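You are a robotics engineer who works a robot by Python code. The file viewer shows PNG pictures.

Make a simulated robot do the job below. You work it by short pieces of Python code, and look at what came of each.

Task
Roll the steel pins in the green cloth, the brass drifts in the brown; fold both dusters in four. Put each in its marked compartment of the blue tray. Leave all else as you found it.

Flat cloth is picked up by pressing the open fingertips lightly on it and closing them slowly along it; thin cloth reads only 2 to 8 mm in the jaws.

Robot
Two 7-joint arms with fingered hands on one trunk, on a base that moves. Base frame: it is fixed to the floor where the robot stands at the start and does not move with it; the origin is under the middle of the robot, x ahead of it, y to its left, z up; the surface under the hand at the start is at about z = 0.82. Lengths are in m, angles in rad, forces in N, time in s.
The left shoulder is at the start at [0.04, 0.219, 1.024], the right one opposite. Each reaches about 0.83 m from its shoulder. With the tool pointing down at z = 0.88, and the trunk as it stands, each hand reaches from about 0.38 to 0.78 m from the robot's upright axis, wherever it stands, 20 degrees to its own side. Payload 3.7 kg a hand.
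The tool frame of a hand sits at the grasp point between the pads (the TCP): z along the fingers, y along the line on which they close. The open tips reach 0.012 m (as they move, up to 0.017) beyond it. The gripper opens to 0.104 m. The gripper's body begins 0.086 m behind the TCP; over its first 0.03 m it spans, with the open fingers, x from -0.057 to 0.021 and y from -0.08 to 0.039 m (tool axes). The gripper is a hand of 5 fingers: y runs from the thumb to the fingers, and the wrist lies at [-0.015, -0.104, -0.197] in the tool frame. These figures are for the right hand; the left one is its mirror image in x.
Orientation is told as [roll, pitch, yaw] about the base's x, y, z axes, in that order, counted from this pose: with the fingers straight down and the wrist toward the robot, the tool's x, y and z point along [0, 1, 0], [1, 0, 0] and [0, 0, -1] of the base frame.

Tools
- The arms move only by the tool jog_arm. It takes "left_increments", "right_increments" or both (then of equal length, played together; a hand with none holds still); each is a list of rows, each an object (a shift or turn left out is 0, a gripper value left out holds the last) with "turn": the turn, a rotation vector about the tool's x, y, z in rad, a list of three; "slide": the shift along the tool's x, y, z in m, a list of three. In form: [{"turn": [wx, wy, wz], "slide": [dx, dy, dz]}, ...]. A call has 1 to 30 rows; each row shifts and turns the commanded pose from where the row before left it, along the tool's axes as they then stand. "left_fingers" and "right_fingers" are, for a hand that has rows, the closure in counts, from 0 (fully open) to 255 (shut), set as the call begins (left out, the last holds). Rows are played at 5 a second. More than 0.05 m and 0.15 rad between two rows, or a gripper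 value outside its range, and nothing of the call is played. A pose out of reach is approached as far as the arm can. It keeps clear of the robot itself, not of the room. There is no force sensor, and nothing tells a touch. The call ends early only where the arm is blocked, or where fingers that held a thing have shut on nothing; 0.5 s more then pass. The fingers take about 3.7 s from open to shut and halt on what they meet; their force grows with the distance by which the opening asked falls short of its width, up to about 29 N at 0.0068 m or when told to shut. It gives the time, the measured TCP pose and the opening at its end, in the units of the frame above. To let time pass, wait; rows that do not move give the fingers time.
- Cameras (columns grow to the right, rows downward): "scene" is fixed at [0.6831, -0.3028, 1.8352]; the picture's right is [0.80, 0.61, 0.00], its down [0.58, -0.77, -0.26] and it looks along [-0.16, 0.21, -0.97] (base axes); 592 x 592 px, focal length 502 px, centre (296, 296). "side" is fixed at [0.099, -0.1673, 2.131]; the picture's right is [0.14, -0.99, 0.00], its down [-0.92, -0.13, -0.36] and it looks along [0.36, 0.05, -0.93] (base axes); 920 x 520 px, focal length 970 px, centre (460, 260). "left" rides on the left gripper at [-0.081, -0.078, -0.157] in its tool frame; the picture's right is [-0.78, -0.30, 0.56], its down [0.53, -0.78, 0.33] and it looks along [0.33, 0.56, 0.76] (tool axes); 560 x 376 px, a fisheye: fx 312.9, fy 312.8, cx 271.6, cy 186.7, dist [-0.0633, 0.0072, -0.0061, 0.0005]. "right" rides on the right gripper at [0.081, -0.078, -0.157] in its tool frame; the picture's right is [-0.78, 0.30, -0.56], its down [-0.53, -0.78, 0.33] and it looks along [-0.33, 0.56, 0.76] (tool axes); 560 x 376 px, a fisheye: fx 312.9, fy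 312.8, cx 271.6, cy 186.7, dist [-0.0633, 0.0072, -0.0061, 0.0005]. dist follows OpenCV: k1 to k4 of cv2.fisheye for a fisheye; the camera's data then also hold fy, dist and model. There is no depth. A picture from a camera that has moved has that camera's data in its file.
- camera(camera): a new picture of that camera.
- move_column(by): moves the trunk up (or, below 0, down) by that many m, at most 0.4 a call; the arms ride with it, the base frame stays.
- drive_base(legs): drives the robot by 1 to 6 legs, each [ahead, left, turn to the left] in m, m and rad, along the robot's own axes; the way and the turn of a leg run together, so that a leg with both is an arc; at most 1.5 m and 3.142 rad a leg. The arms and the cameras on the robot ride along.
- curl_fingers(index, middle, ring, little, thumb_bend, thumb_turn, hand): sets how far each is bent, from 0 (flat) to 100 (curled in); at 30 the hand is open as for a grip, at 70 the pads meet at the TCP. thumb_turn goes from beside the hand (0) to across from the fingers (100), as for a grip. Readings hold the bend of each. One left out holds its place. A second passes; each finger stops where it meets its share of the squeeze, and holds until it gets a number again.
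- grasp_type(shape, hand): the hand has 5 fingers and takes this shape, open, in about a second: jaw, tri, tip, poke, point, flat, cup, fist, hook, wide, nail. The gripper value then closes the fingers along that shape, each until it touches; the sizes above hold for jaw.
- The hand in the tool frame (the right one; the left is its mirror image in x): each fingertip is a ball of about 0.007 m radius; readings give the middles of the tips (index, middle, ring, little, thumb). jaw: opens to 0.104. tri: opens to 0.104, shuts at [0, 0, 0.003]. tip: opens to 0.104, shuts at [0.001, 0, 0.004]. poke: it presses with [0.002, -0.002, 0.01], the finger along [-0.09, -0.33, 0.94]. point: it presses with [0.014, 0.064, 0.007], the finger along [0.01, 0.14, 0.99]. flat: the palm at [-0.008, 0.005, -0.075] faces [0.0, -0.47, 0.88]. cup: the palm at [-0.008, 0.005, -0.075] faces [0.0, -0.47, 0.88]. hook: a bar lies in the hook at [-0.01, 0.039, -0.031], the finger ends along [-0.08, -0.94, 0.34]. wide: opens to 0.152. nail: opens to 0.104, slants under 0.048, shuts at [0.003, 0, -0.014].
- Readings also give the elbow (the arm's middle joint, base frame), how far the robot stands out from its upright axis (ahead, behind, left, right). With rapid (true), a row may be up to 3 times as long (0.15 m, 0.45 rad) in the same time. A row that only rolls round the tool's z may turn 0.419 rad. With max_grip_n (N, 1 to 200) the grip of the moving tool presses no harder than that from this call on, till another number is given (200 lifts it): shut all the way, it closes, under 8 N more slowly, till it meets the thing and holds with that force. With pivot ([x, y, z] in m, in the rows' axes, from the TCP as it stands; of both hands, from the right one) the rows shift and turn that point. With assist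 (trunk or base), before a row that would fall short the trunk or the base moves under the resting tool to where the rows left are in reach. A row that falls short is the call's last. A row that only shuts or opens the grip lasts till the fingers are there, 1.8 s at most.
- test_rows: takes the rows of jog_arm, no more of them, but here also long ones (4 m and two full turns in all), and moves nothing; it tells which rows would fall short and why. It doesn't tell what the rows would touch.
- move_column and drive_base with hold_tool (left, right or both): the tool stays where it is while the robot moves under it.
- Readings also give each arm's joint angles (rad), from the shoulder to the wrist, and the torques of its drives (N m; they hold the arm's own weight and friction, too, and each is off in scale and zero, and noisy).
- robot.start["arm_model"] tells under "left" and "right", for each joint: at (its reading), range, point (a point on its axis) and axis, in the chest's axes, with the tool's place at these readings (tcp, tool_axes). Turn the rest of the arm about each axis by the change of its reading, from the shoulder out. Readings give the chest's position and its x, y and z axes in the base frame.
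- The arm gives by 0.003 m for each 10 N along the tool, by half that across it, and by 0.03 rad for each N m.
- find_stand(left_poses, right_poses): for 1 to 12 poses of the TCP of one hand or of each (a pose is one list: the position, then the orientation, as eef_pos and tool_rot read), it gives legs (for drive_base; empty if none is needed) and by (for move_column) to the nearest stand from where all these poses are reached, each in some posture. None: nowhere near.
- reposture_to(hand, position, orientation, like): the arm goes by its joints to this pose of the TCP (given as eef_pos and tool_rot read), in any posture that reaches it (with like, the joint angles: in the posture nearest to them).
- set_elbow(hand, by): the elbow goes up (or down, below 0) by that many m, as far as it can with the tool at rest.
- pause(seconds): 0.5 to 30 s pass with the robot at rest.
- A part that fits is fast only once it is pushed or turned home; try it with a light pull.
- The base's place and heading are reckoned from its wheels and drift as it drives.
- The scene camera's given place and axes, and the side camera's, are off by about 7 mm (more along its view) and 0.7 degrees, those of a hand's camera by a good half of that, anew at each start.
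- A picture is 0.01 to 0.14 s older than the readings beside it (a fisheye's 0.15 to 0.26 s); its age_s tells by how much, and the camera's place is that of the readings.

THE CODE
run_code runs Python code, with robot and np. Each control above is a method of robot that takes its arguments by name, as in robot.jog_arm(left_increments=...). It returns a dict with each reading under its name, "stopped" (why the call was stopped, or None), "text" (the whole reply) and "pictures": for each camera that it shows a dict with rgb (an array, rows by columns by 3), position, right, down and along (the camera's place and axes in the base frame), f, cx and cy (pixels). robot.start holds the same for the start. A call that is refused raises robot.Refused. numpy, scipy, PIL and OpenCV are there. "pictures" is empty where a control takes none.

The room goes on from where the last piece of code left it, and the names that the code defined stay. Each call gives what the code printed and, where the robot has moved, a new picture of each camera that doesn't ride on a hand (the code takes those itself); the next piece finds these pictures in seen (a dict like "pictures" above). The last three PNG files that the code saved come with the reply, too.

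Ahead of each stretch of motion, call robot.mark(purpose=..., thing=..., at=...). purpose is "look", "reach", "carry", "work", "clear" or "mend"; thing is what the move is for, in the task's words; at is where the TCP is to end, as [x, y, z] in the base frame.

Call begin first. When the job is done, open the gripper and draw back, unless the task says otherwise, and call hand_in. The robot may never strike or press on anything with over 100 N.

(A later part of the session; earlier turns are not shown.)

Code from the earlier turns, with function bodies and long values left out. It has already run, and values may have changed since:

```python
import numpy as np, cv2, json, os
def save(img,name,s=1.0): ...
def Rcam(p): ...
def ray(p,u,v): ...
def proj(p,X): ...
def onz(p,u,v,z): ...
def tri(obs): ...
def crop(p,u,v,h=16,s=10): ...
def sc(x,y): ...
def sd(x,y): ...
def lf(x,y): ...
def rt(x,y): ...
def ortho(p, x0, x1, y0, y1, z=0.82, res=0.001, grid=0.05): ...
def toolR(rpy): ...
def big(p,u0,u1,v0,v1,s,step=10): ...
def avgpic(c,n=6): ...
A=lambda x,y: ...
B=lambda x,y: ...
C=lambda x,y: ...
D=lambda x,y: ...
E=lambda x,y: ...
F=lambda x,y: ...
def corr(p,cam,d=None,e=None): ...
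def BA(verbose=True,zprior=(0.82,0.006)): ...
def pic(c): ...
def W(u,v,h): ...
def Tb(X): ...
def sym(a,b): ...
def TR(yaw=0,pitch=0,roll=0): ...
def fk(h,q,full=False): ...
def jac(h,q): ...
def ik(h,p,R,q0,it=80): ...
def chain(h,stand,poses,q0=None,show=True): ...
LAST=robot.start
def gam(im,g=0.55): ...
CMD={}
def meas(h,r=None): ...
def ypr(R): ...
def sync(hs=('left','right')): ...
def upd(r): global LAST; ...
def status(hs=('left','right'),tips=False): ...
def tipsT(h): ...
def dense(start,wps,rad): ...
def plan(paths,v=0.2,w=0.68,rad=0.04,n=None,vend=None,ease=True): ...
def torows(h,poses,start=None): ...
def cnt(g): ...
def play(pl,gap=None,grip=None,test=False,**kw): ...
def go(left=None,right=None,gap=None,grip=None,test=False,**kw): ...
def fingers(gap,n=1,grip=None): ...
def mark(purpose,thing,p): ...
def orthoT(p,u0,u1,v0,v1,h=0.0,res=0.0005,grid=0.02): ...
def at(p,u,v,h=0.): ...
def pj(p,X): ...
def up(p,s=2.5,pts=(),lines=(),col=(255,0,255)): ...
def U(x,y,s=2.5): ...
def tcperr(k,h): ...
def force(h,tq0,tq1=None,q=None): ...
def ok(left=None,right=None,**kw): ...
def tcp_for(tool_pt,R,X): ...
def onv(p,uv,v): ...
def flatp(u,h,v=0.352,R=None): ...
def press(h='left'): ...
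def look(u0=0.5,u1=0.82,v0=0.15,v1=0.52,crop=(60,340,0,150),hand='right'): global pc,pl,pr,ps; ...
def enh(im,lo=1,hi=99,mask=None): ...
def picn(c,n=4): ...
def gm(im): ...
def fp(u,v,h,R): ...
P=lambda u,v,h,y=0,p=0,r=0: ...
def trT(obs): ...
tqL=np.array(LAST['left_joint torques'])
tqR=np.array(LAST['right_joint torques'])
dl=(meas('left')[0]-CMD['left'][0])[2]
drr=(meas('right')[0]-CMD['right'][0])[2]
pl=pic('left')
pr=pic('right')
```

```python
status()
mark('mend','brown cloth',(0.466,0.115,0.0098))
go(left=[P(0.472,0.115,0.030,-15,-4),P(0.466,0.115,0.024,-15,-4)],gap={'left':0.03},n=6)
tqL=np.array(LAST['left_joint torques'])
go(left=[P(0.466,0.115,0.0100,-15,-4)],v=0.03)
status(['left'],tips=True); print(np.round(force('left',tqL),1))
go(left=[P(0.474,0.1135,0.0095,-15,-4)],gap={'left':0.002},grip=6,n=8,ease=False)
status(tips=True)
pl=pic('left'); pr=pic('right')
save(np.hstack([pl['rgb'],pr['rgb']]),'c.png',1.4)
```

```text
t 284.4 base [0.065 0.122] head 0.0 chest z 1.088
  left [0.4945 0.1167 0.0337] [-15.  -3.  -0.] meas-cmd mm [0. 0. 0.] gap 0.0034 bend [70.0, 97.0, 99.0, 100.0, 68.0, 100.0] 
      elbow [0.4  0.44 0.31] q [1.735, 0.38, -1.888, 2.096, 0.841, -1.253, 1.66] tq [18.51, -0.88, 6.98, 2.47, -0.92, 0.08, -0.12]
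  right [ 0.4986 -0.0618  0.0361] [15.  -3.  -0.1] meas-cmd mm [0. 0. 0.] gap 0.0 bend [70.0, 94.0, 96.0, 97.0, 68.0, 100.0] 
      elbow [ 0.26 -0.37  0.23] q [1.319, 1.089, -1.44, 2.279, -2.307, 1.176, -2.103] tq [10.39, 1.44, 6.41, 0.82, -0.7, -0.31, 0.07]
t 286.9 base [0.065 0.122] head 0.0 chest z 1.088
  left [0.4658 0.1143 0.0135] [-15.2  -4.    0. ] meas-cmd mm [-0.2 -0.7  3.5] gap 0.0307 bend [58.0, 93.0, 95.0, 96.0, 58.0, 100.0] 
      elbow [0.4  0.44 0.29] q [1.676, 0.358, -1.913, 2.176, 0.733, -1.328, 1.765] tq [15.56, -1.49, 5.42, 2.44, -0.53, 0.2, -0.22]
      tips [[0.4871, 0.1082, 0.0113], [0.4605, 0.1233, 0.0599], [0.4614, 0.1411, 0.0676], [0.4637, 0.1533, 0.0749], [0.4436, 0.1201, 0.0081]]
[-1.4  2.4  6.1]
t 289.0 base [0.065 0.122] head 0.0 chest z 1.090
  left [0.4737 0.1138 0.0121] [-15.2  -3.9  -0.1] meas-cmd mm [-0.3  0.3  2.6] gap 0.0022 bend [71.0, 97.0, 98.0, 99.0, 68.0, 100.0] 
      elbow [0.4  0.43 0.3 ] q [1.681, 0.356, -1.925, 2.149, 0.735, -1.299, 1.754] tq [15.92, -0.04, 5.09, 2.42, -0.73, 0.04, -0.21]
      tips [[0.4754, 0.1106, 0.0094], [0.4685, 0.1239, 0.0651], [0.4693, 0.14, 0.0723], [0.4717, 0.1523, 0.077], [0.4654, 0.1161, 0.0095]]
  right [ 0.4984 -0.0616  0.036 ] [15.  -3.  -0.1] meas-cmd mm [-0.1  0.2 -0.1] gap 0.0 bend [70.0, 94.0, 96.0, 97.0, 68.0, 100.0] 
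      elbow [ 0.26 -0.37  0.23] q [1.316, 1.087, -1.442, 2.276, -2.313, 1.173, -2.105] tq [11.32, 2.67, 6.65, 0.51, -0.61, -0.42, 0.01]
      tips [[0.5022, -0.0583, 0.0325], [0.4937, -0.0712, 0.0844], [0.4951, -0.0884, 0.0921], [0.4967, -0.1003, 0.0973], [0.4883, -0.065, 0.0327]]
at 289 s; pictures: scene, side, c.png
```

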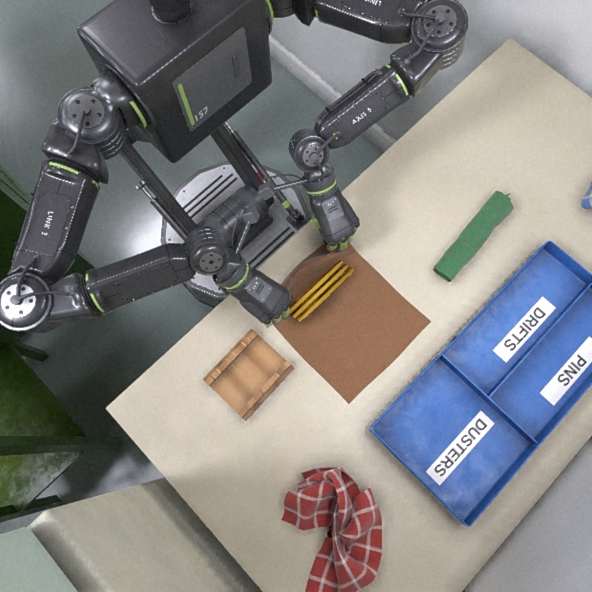

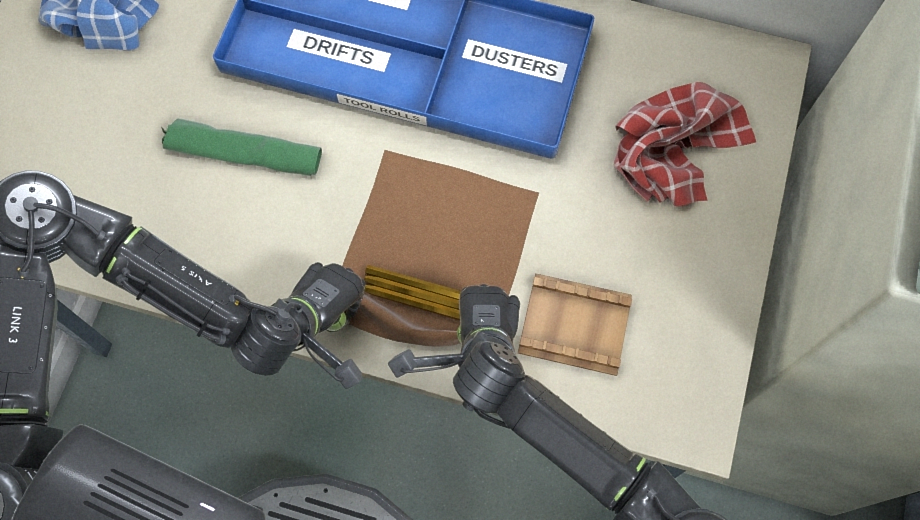

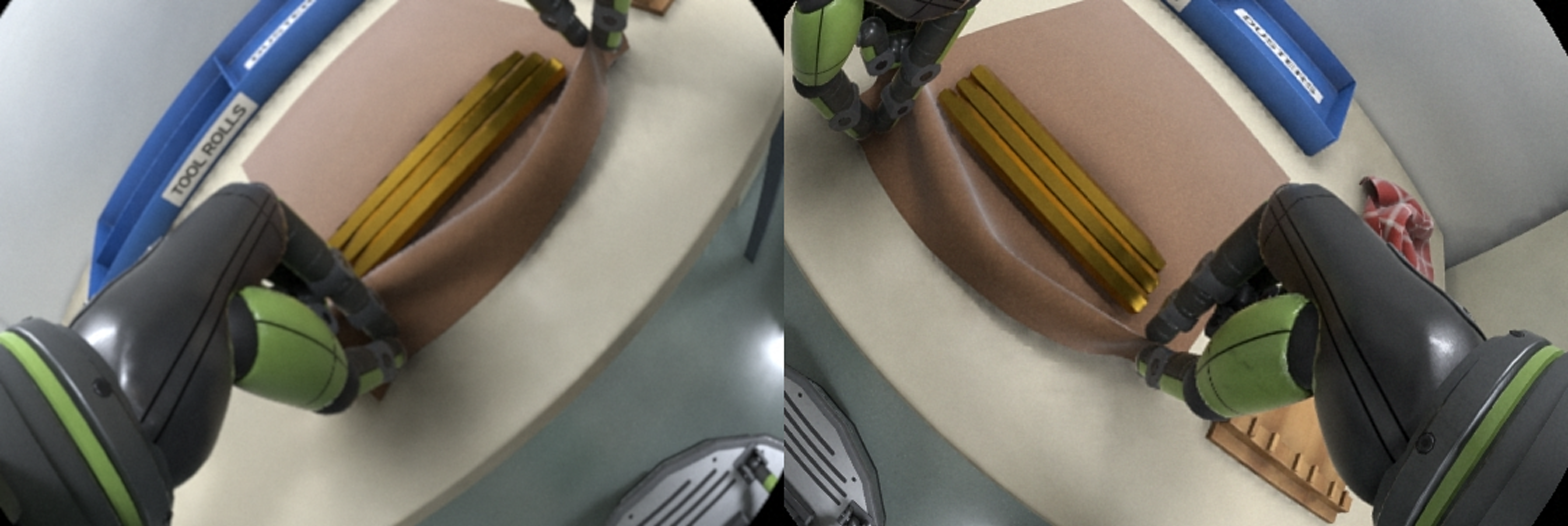

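```python
pl=picn('left',4); pr=picn('right',4)
save(np.hstack([gam(big(pr,0,130,20,130,6,0),0.6),gam(big(pl,220,350,190,300,6,0),0.6)]),'c.png')
```

```text
at 289 s; pictures: c.png
```

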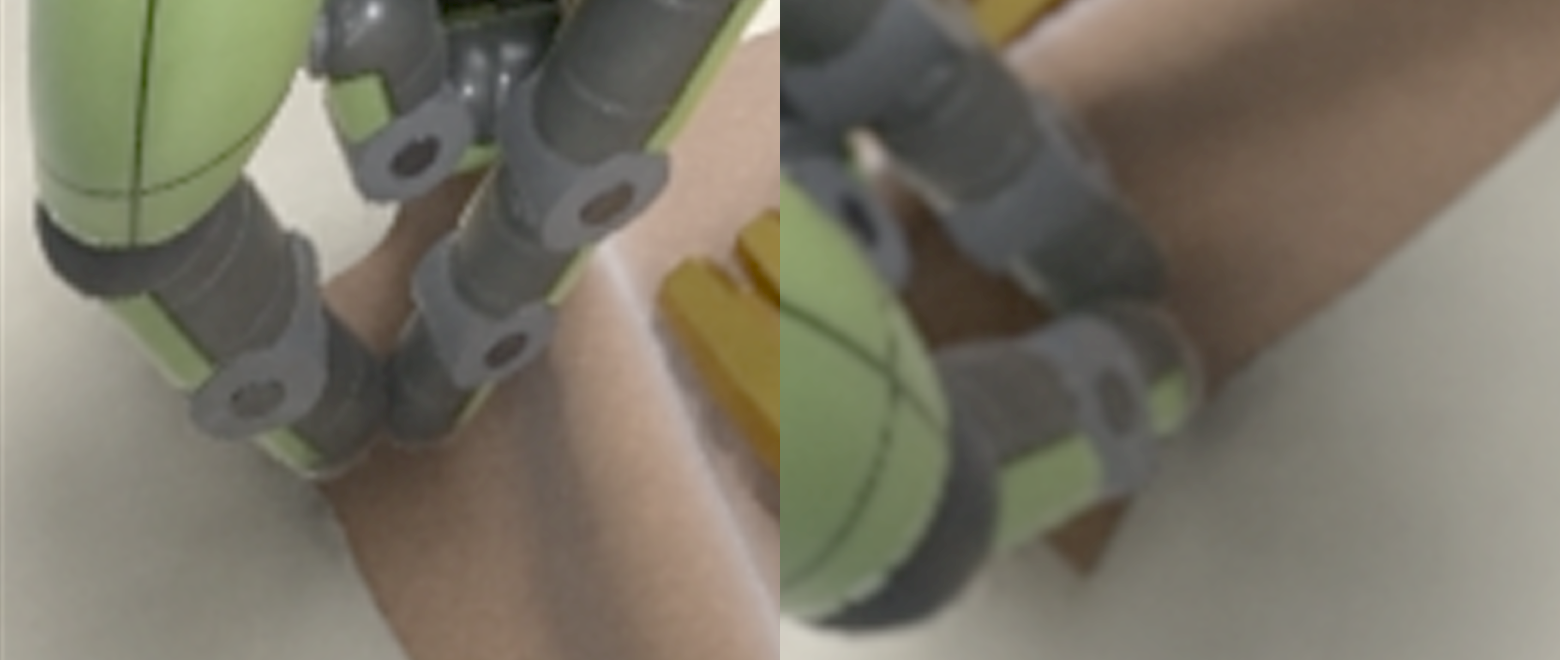

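```python
go(left=[P(0.473,0.1145,0.0105,-15,-4)],gap={'left':0.03},n=6)
go(left=[P(0.473,0.1145,0.0088,-15,-1)],n=2)
status(['left'],tips=True); print(np.round(force('left',tqL),1))
pl=pic('left'); pr=pic('right')
save(np.hstack([gam(big(pr,0,150,10,140,5,0),0.6),gam(big(pl,220,370,190,320,5,0),0.6)]),'b.png')
```

```text
t 292.0 base [0.065 0.122] head 0.0 chest z 1.090
  left [0.4741 0.1138 0.0126] [-14.9  -1.2   0. ] meas-cmd mm [ 1.1 -0.7  3.8] gap 0.0298 bend [58.0, 93.0, 95.0, 96.0, 58.0, 100.0] 
      elbow [0.4  0.44 0.3 ] q [1.688, 0.356, -1.909, 2.121, 0.808, -1.283, 1.712] tq [14.56, -1.73, 4.51, 3.07, -0.13, -0.04, -0.18]
      tips [[0.4949, 0.1081, 0.0095], [0.4713, 0.1233, 0.0597], [0.4727, 0.1404, 0.0685], [0.4739, 0.1518, 0.0742], [0.4514, 0.1192, 0.0093]]
[0.1 1.5 7.7]
at 292 s; pictures: scene, side, b.png
```

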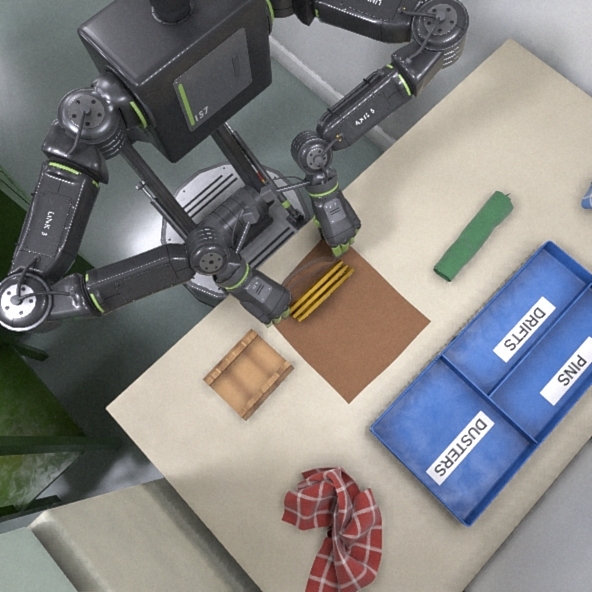

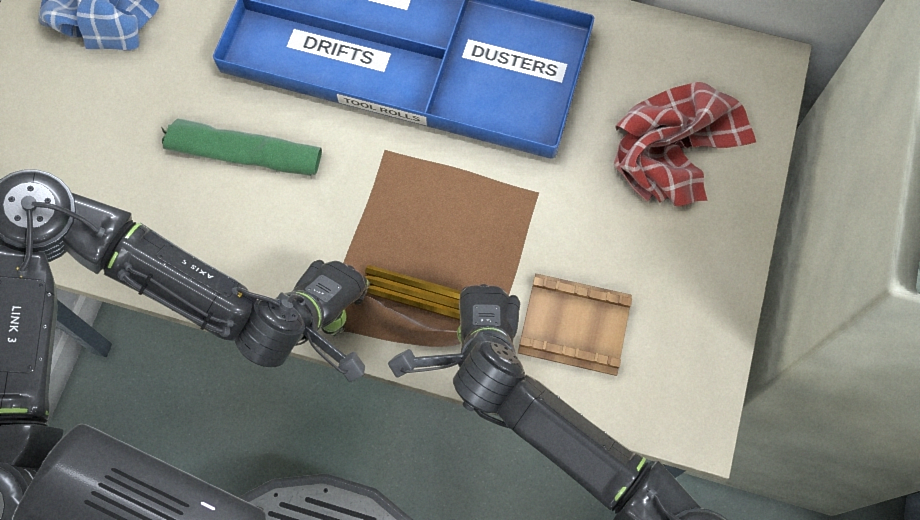

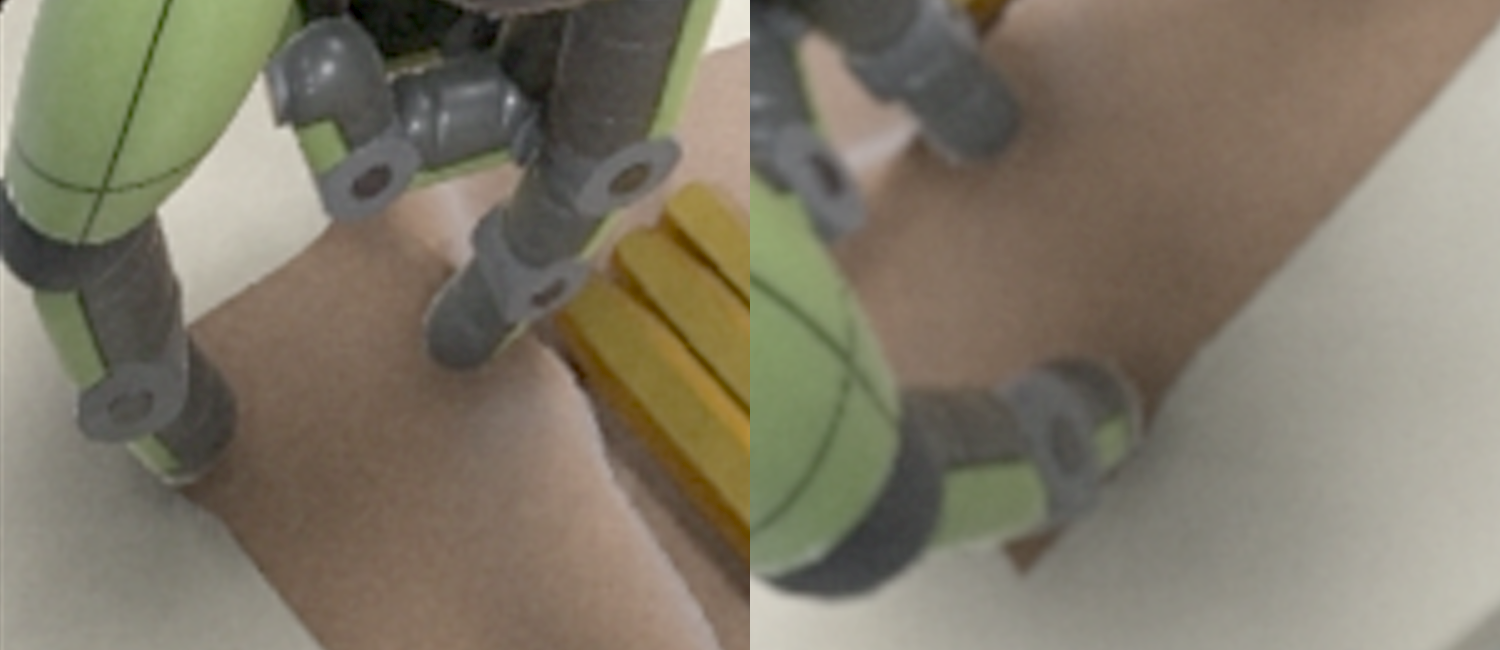

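```python
go(left=[P(0.477,0.114,0.0095,-15,-2)],gap={'left':0.002},grip=6,n=8,ease=False)
status(['left'],tips=True)
pl=pic('left'); pr=pic('right')
save(np.hstack([gam(big(pr,0,150,10,140,5,0),0.6),gam(big(pl,220,370,190,320,5,0),0.6)]),'b.png')
```

```text
t 294.1 base [0.065 0.122] head 0.0 chest z 1.090
  left [0.4769 0.114  0.0128] [-15.   -1.8  -0.3] meas-cmd mm [-0.1  0.   3.3] gap 0.0026 bend [69.0, 93.0, 95.0, 96.0, 70.0, 100.0] 
      elbow [0.4  0.44 0.3 ] q [1.684, 0.361, -1.911, 2.119, 0.792, -1.274, 1.71] tq [15.8, -1.64, 4.36, 2.88, -0.57, -0.08, -0.13]
      tips [[0.4846, 0.1114, 0.0095], [0.4737, 0.1238, 0.0598], [0.4744, 0.1408, 0.0673], [0.4768, 0.152, 0.0745], [0.4679, 0.1165, 0.0097]]
at 294 s; pictures: scene, side, b.png
```

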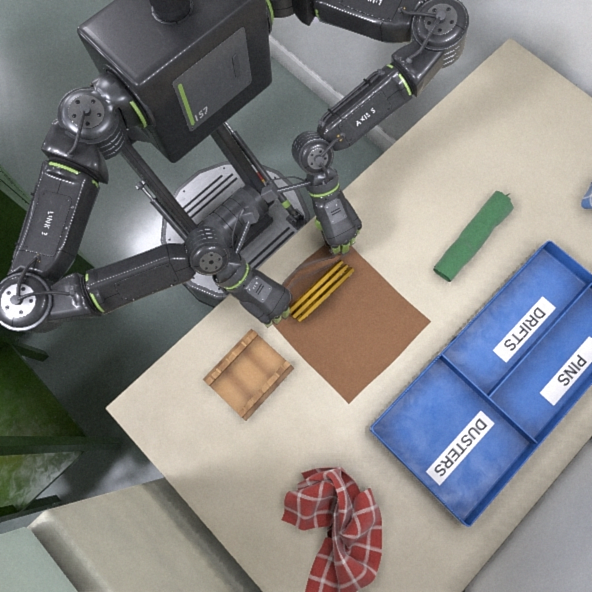

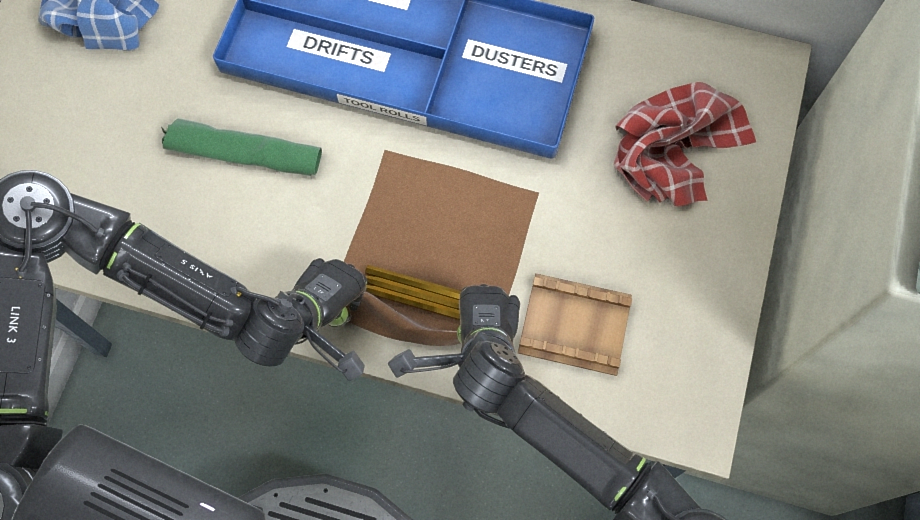

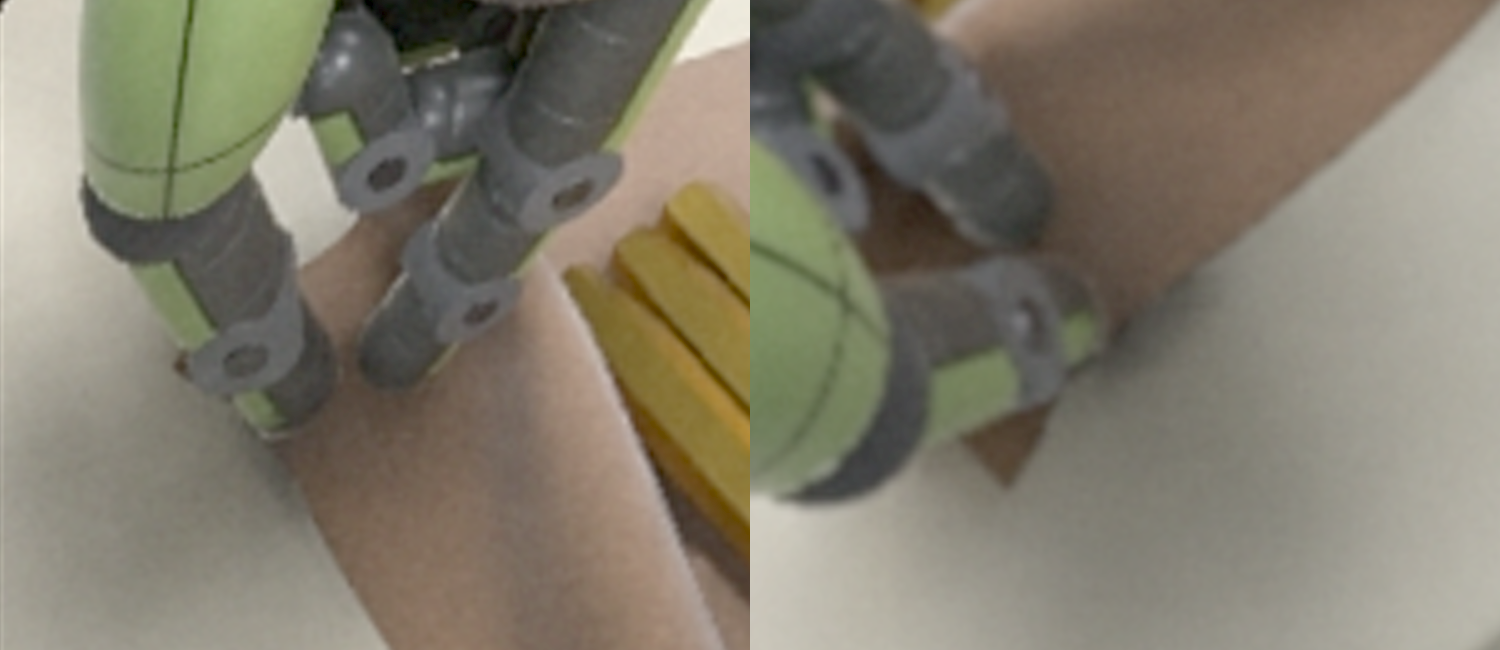

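```python
def byth(u,v,h,g,yaw,pit,roll=0):
    R=TR(yaw,pit,roll); return (np.array([u,v,h])-R@np.array([0,-(g/2+0.007),0.003]),R)
go(left=[byth(0.468,0.119,0.0072,0.003,-11,-19)],n=3)
go(left=[byth(0.468,0.121,0.0072,0.026,-8,-19)],gap={'left':0.026},n=5,ease=False)
go(left=[byth(0.468,0.121,0.0072,0.026,-8,-10),byth(0.468,0.121,0.0072,0.026,-8,-2)],n=3)
status(['left'],tips=True)
pl=pic('left'); pr=pic('right')
save(np.hstack([gam(big(pr,0,150,10,140,5,0),0.6),gam(big(pl,220,370,190,320,5,0),0.6)]),'b.png')
```

```text
t 297.7 base [0.065 0.122] head 0.0 chest z 1.089
  left [0.4883 0.1184 0.0127] [-7.8 -1.8 -0.2] meas-cmd mm [0.6 0.1 1.8] gap 0.0269 bend [59.0, 93.0, 95.0, 96.0, 60.0, 100.0] 
      elbow [0.41 0.43 0.29] q [1.656, 0.342, -1.874, 2.08, 0.812, -1.37, 1.775] tq [16.53, -0.66, 5.56, 3.36, -0.31, 0.16, -0.27]
      tips [[0.5085, 0.1156, 0.0096], [0.4842, 0.1283, 0.0602], [0.4828, 0.1443, 0.0688], [0.4823, 0.1567, 0.0747], [0.4673, 0.1209, 0.0088]]
at 298 s; pictures: scene, side, b.png
```

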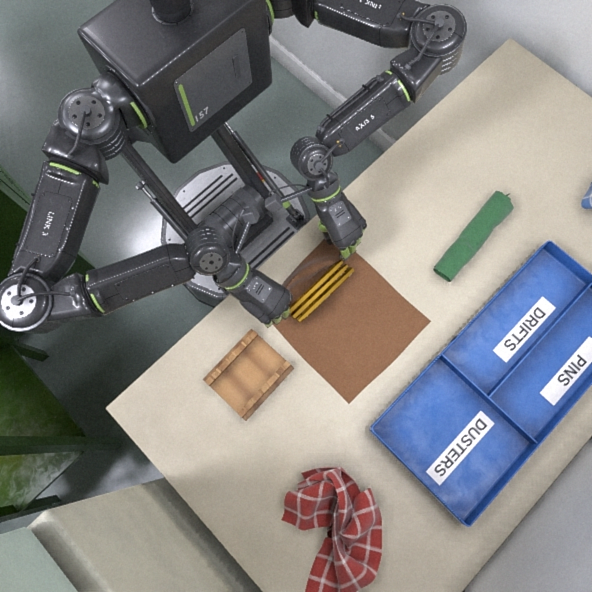

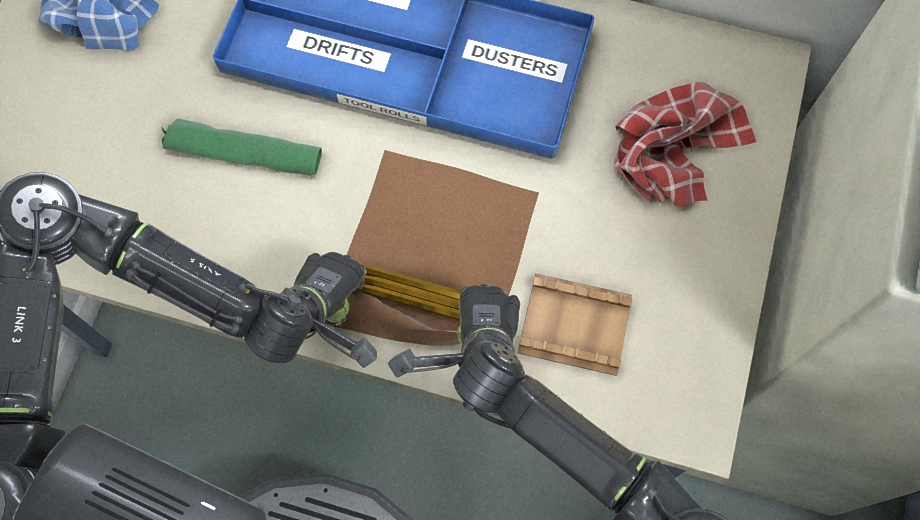

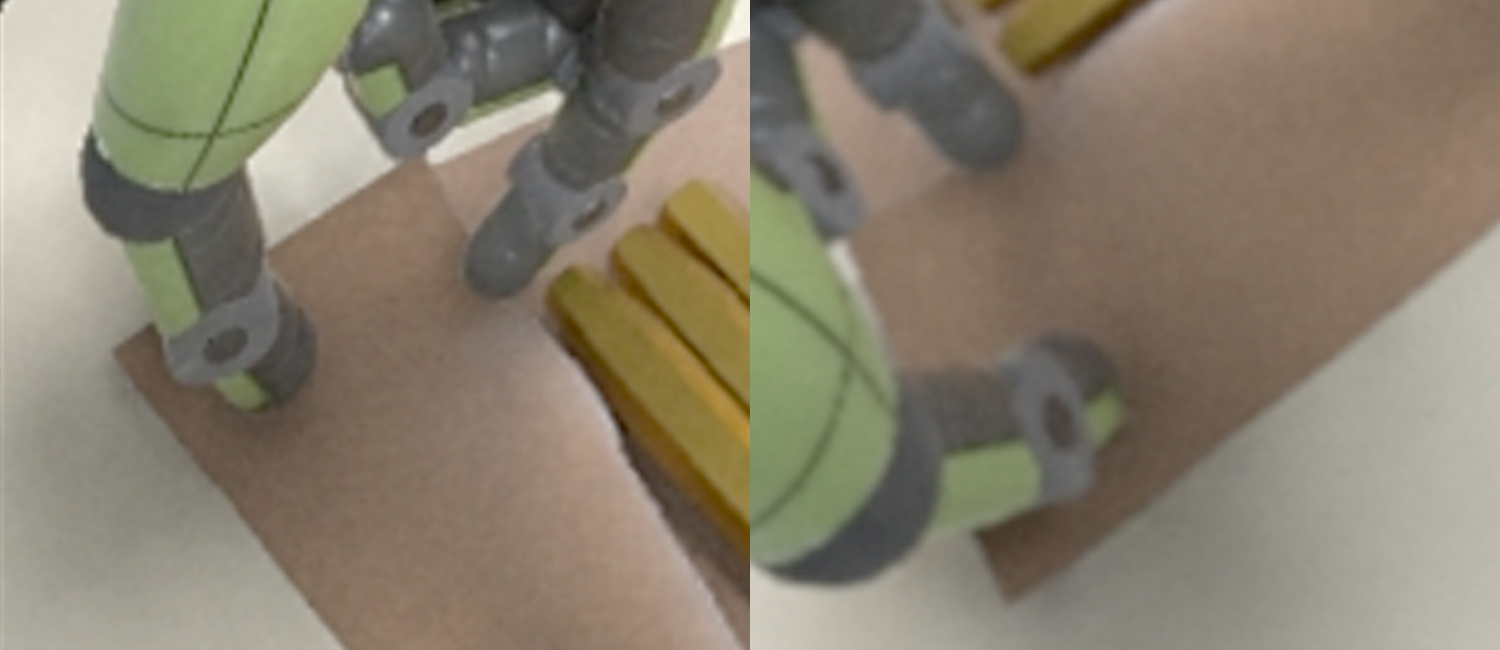

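```python
go(left=[P(0.484,0.118,0.021,-10,-1),P(0.470,0.116,0.022,-15,0.5)],gap={'left':0.033},n=3)
status(['left'],tips=True)
pl=pic('left'); pr=pic('right')
save(np.hstack([orthoT(p,0.41,0.55,0.02,0.18,h=0.001,res=0.00025,grid=0.01) for p in (pl,pr)]),'b.png')
save(np.hstack([pl['rgb'],pr['rgb']]),'c.png',1.4)
```

```text
t 298.7 base [0.065 0.122] head 0.0 chest z 1.088
  left [0.4702 0.1162 0.0223] [-15.    0.6  -0. ] meas-cmd mm [0.2 0.2 0.3] gap 0.0346 bend [57.0, 93.0, 95.0, 96.0, 57.0, 100.0] 
      elbow [0.4  0.44 0.3 ] q [1.7, 0.37, -1.866, 2.126, 0.881, -1.297, 1.665] tq [18.49, -0.88, 7.69, 3.12, -0.86, 0.01, -0.11]
      tips [[0.493, 0.1092, 0.0178], [0.4692, 0.1259, 0.07], [0.4702, 0.1417, 0.0788], [0.4715, 0.154, 0.0849], [0.4462, 0.1232, 0.0185]]
at 299 s; pictures: scene, side, b.png, c.png
```

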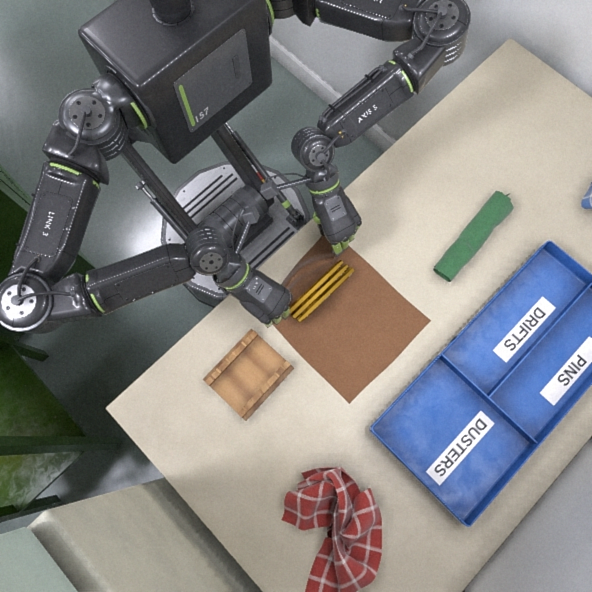

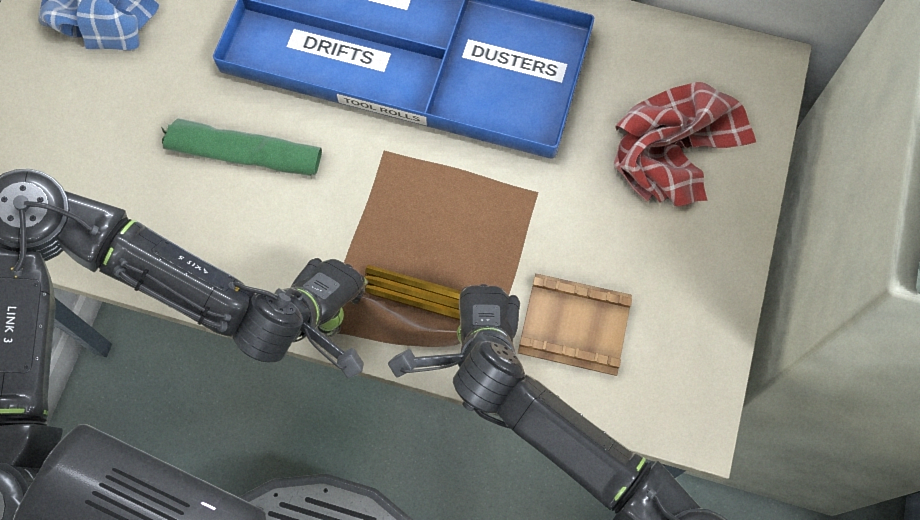

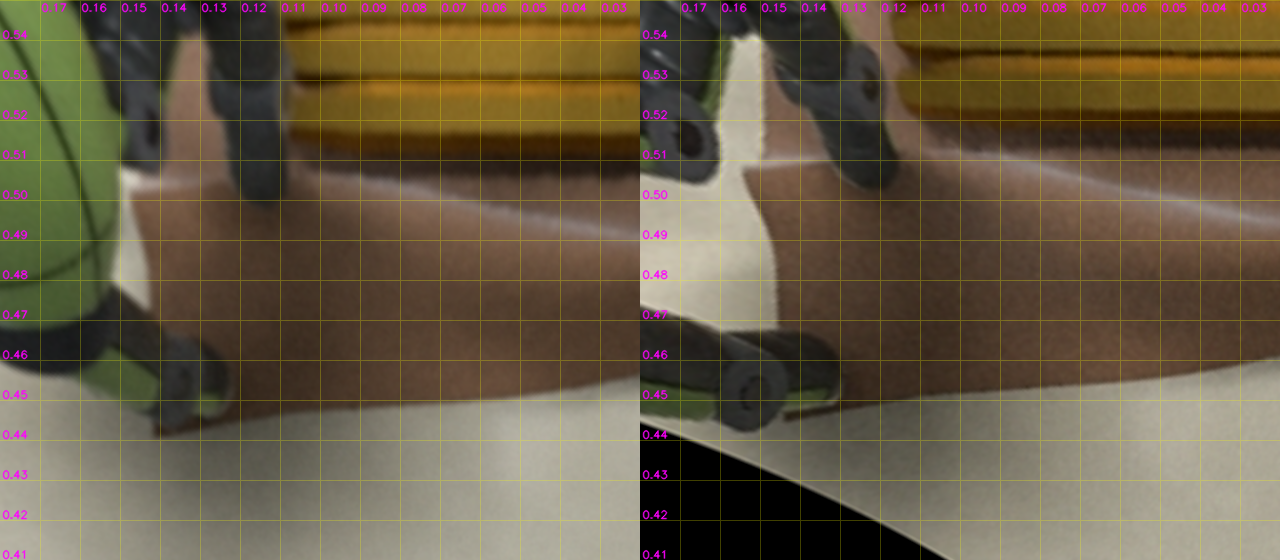

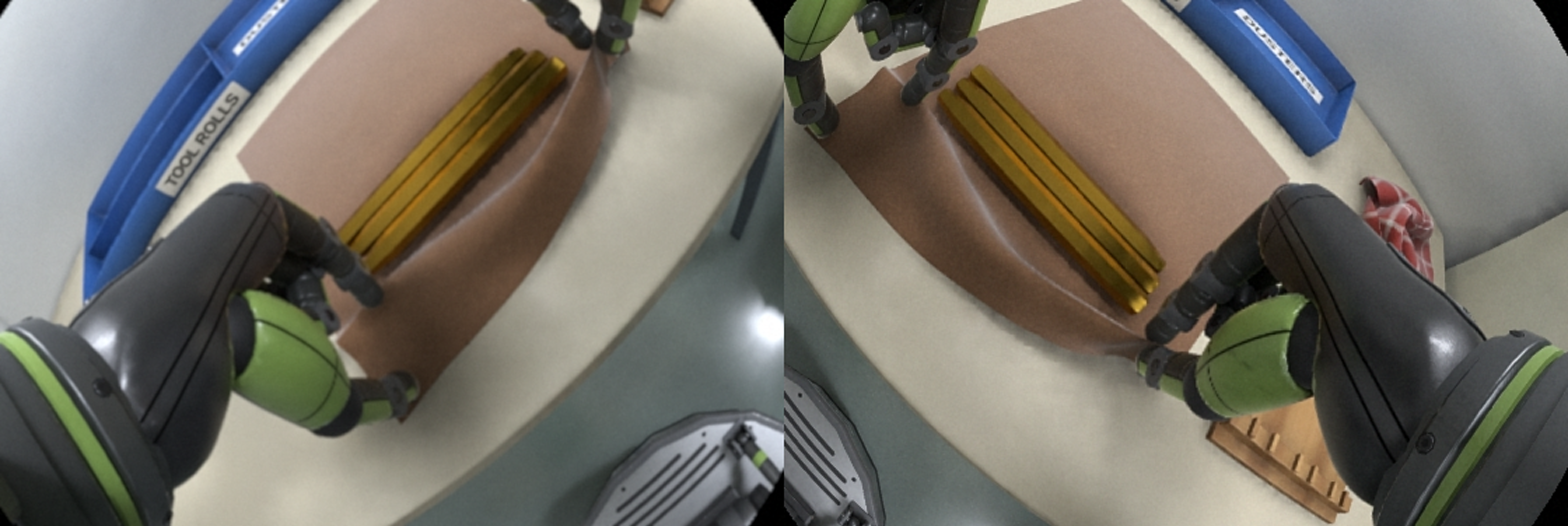

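```python
go(left=[P(0.4755,0.116,0.019,-15,0.5),P(0.4755,0.116,0.0088,-15,0.5)],v=0.03,rad=0.003)
status(['left'],tips=True)
go(left=[P(0.485,0.115,0.0092,-15,-0.5)],gap={'left':0.002},grip=6,n=9,ease=False)
status(['left'],tips=True)
pl=pic('left'); pr=pic('right')
save(np.hstack([gam(big(pr,0,150,10,140,5,0),0.6),gam(big(pl,220,370,190,320,5,0),0.6)]),'b.png')
```

```text
t 299.8 base [0.065 0.122] head 0.0 chest z 1.088
  left [0.4759 0.1159 0.0121] [-14.9   0.3  -0.1] meas-cmd mm [ 0.4 -0.1  3.3] gap 0.0341 bend [57.0, 93.0, 95.0, 96.0, 57.0, 100.0] 
      elbow [0.4  0.44 0.29] q [1.674, 0.37, -1.88, 2.103, 0.845, -1.281, 1.662] tq [15.26, -1.51, 5.72, 2.45, -0.35, -0.03, -0.22]
      tips [[0.4982, 0.1099, 0.0072], [0.4746, 0.1257, 0.0598], [0.4756, 0.1416, 0.0685], [0.4768, 0.1539, 0.0746], [0.4528, 0.1223, 0.0095]]
t 302.0 base [0.065 0.122] head 0.0 chest z 1.088
  left [0.4845 0.1155 0.0116] [-15.   -0.4  -0. ] meas-cmd mm [-0.5  0.5  2.4] gap 0.0055 bend [71.0, 99.0, 100.0, 100.0, 68.0, 100.0] 
      elbow [0.4  0.44 0.29] q [1.669, 0.37, -1.88, 2.082, 0.833, -1.269, 1.648] tq [16.53, -0.35, 5.41, 2.26, -0.77, -0.06, -0.1]
      tips [[0.489, 0.1117, 0.0091], [0.4829, 0.125, 0.0677], [0.484, 0.1415, 0.0746], [0.4863, 0.152, 0.0803], [0.4761, 0.1169, 0.009]]
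at 302 s; pictures: scene, side, b.png
```

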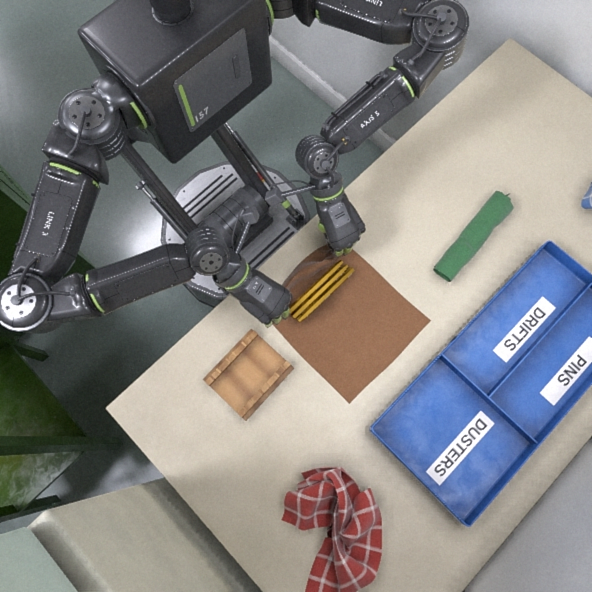

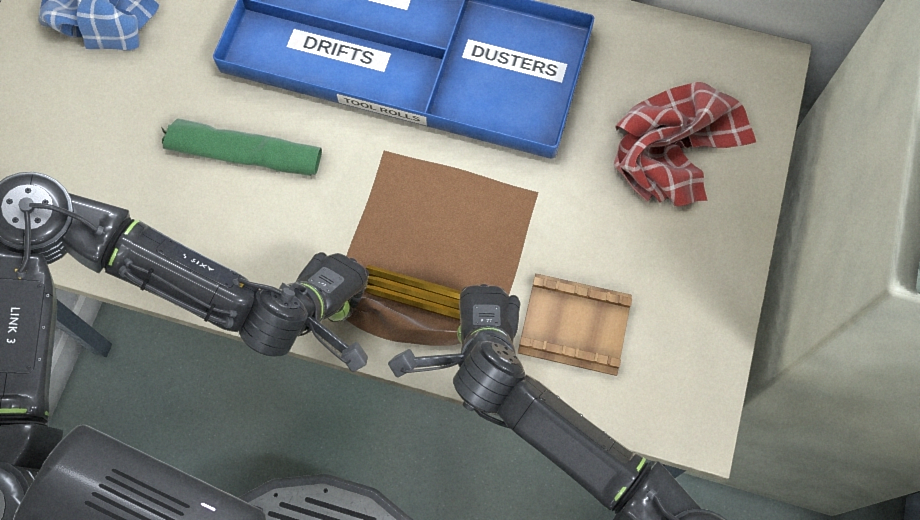

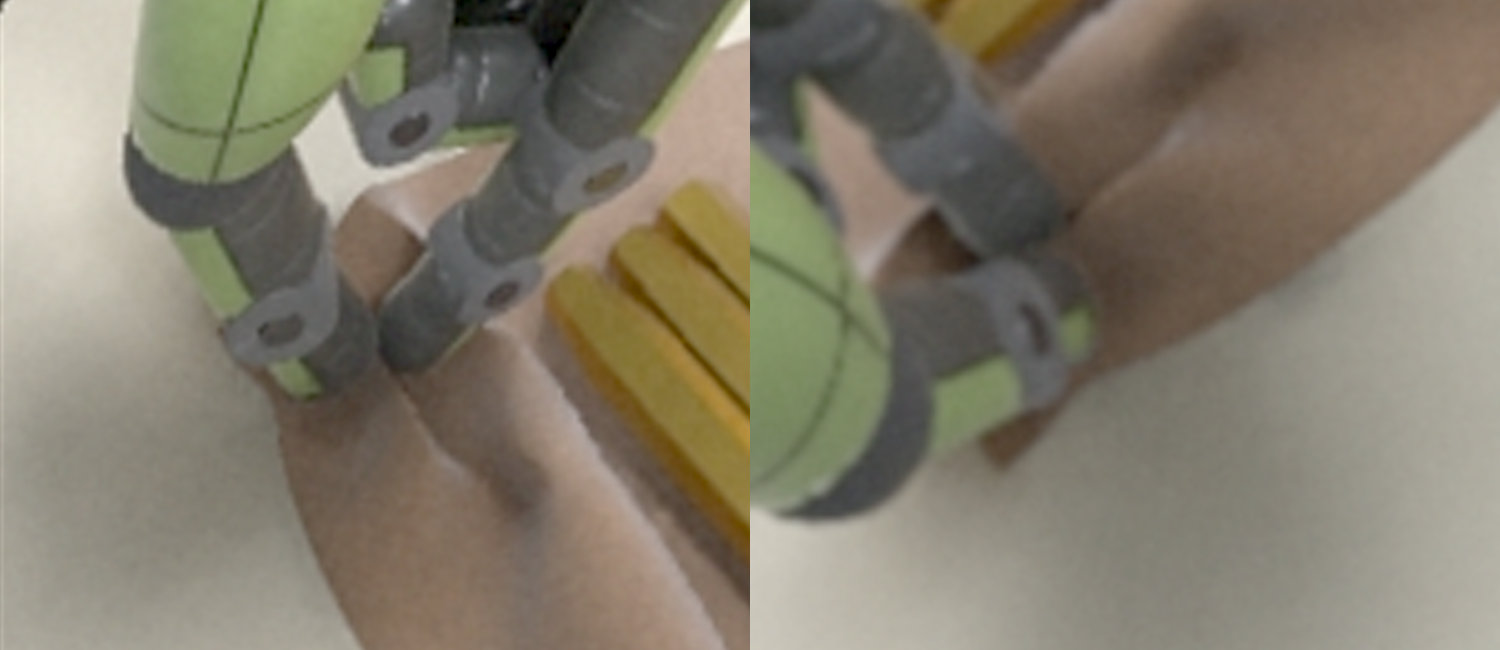

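```python
mark('work','brown cloth',(0.498,0.117,0.033))
go(left=[P(0.488,0.116,0.024,-15,-1),P(0.498,0.117,0.032,-15,-2)],v=0.04,rad=0.008)
status(tips=True)
pl=pic('left'); pr=pic('right')
save(np.hstack([pl['rgb'],pr['rgb']]),'c.png',1.4)
save(np.hstack([gam(big(pr,0,150,10,140,5,0),0.6),gam(big(pl,220,370,190,320,5,0),0.6)]),'b.png')
```

```text
t 303.3 base [0.065 0.122] head 0.0 chest z 1.090
  left [0.4974 0.1177 0.0322] [-15.   -2.   -0.1] meas-cmd mm [-0.6  0.7  0.2] gap 0.0055 bend [71.0, 100.0, 100.0, 100.0, 68.0, 100.0] 
      elbow [0.4  0.45 0.31] q [1.71, 0.389, -1.868, 2.075, 0.855, -1.251, 1.623] tq [18.17, -0.81, 6.71, 2.02, -0.99, 0.0, -0.11]
      tips [[0.502, 0.1139, 0.0299], [0.4957, 0.1266, 0.091], [0.4979, 0.1445, 0.0973], [0.4985, 0.1548, 0.1027], [0.4886, 0.1198, 0.0296]]
  right [ 0.4987 -0.0617  0.0364] [15.  -3.  -0.1] meas-cmd mm [0.1 0.1 0.3] gap 0.0 bend [70.0, 94.0, 96.0, 97.0, 68.0, 100.0] 
      elbow [ 0.26 -0.37  0.23] q [1.318, 1.089, -1.442, 2.279, -2.311, 1.175, -2.103] tq [10.3, 1.54, 6.1, 0.27, -0.66, -0.48, 0.09]
      tips [[0.5024, -0.0584, 0.0329], [0.4939, -0.0712, 0.0848], [0.4954, -0.0884, 0.0925], [0.4969, -0.1003, 0.0977], [0.4885, -0.065, 0.0331]]
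at 303 s; pictures: scene, side, c.png, b.png
```

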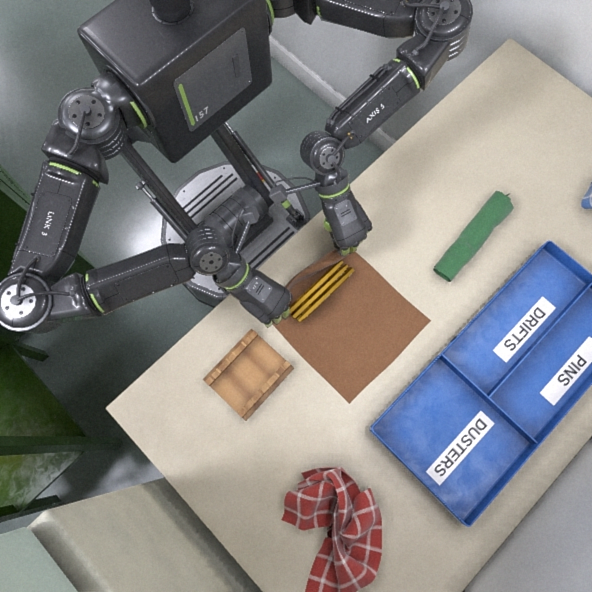

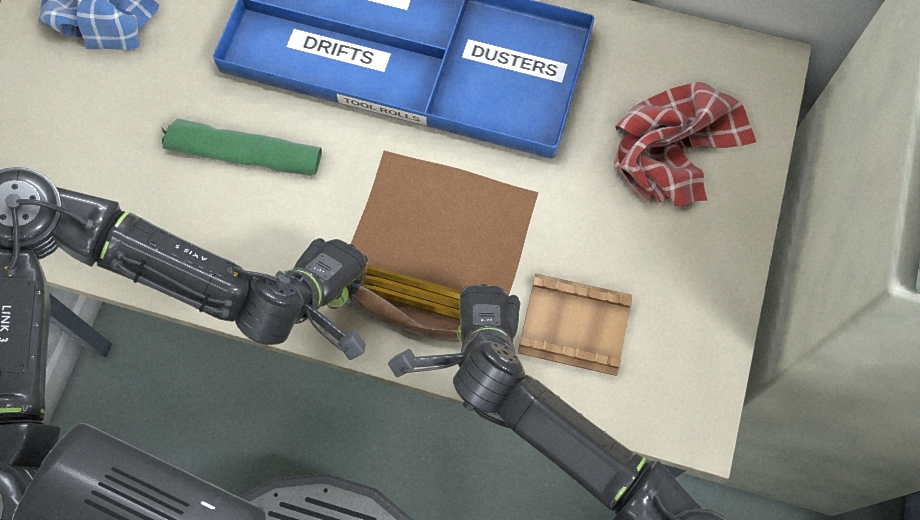

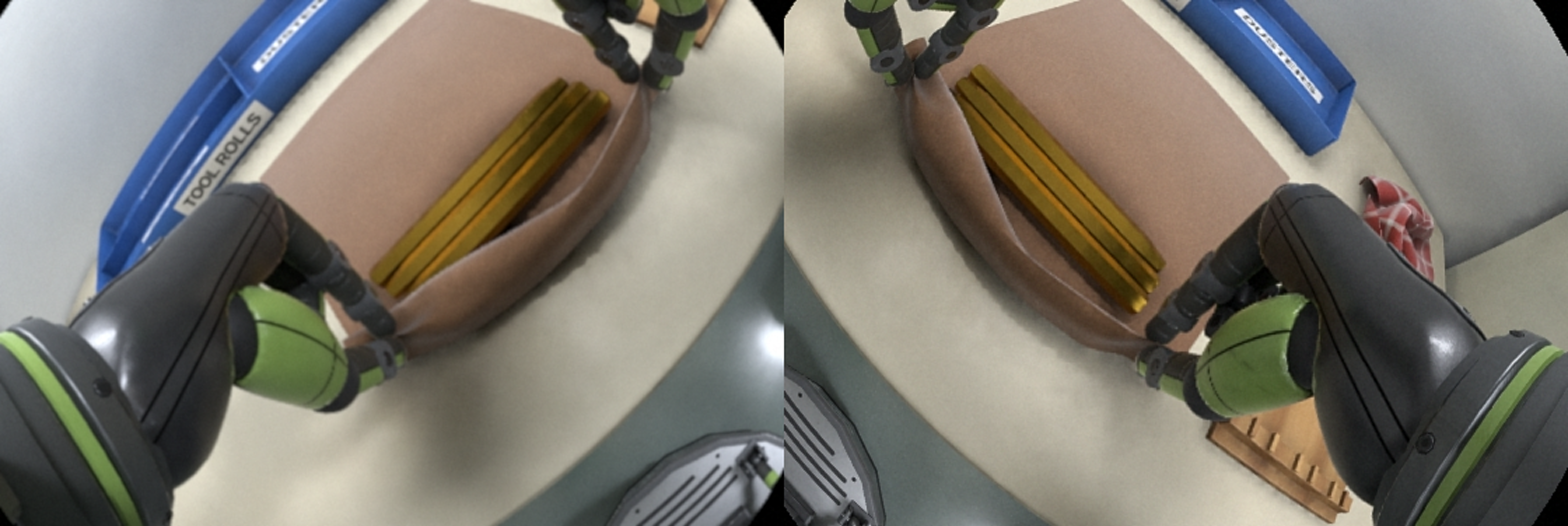

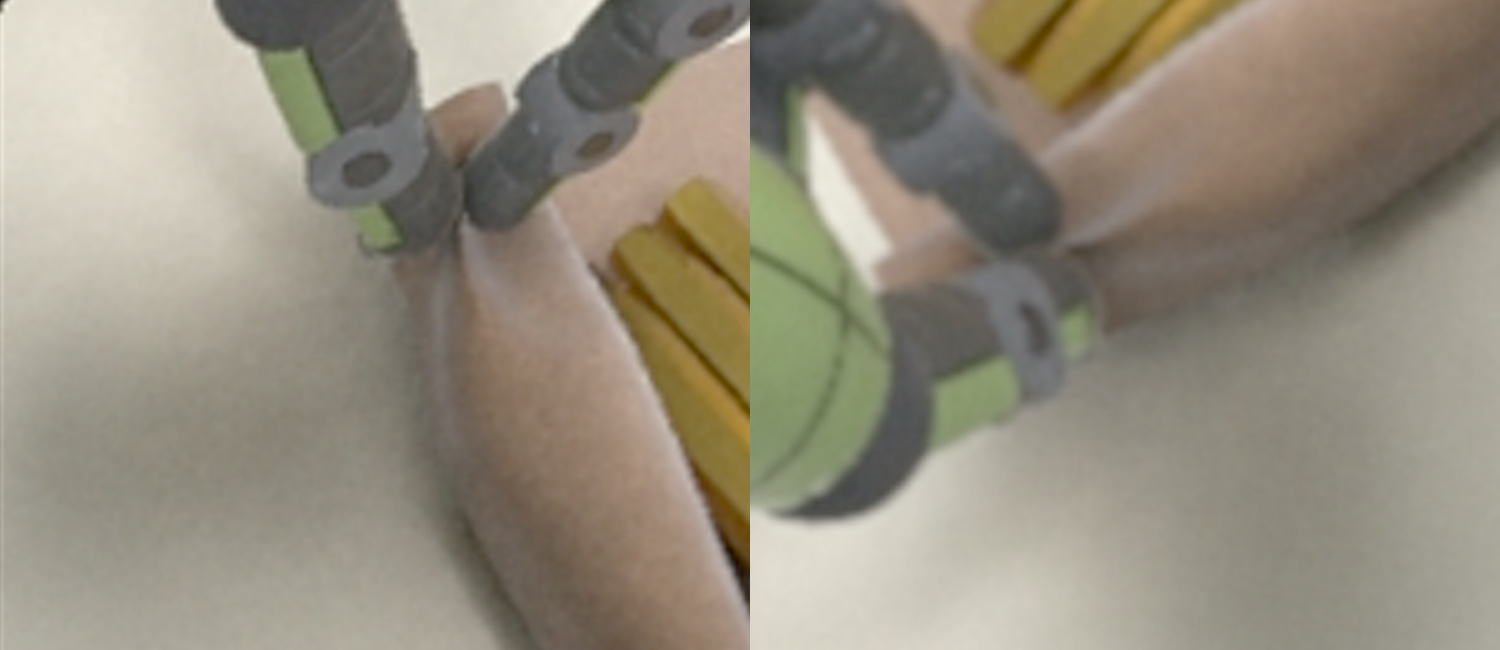

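```python
mark('work','brown cloth',(0.548,-0.064,0.036))
L1=[P(0.512,0.121,0.043,-15,0),P(0.532,0.122,0.041,-15,4),P(0.546,0.122,0.033,-15,8)]
R1=[P(0.514,-0.064,0.046,15,0),P(0.535,-0.065,0.044,15,4),P(0.549,-0.065,0.036,15,8)]
g,t=ok(left=L1,right=R1,v=0.05); print(g)
if g: go(left=L1,right=R1,v=0.05,rad=0.015)
status(tips=True)
pc=pic('scene'); ps=pic('side'); pl=pic('left'); pr=pic('right')
save(np.hstack([pl['rgb'],pr['rgb']]),'c.png',1.4)
save(np.hstack([orthoT(p,0.44,0.64,-0.12,0.18,h=0.012,res=0.0004,grid=0.02) for p in (ps,pc)]),'b.png')
```

```text
True
t 305.1 base [0.065 0.122] head 0.0 chest z 1.090
  left [0.5456 0.1227 0.0335] [-15.2   8.1   0. ] meas-cmd mm [-0.4  0.7  0.5] gap 0.0053 bend [71.0, 100.0, 100.0, 100.0, 68.0, 100.0] 
      elbow [0.4  0.44 0.31] q [1.71, 0.36, -1.82, 1.775, 1.162, -1.162, 1.283] tq [21.23, -0.36, 7.36, 2.31, -0.91, 0.28, -0.12]
      tips [[0.5497, 0.119, 0.0303], [0.5539, 0.1288, 0.0921], [0.5572, 0.1464, 0.0987], [0.5588, 0.1564, 0.1045], [0.5365, 0.1249, 0.0325]]
  right [ 0.5482 -0.0644  0.036 ] [15.3  8.   0.1] meas-cmd mm [-0.8  0.6  0. ] gap 0.0 bend [70.0, 94.0, 96.0, 97.0, 68.0, 100.0] 
      elbow [ 0.31 -0.34  0.24] q [1.398, 0.922, -1.431, 1.95, -2.025, 1.244, -2.337] tq [13.21, 2.04, 7.21, 0.44, -0.53, -0.38, 0.06]
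      tips [[0.5512, -0.0612, 0.0317], [0.5526, -0.0717, 0.0848], [0.5555, -0.0885, 0.0929], [0.5581, -0.1001, 0.0983], [0.5377, -0.0679, 0.0348]]
at 305 s; pictures: scene, side, c.png, b.png
```

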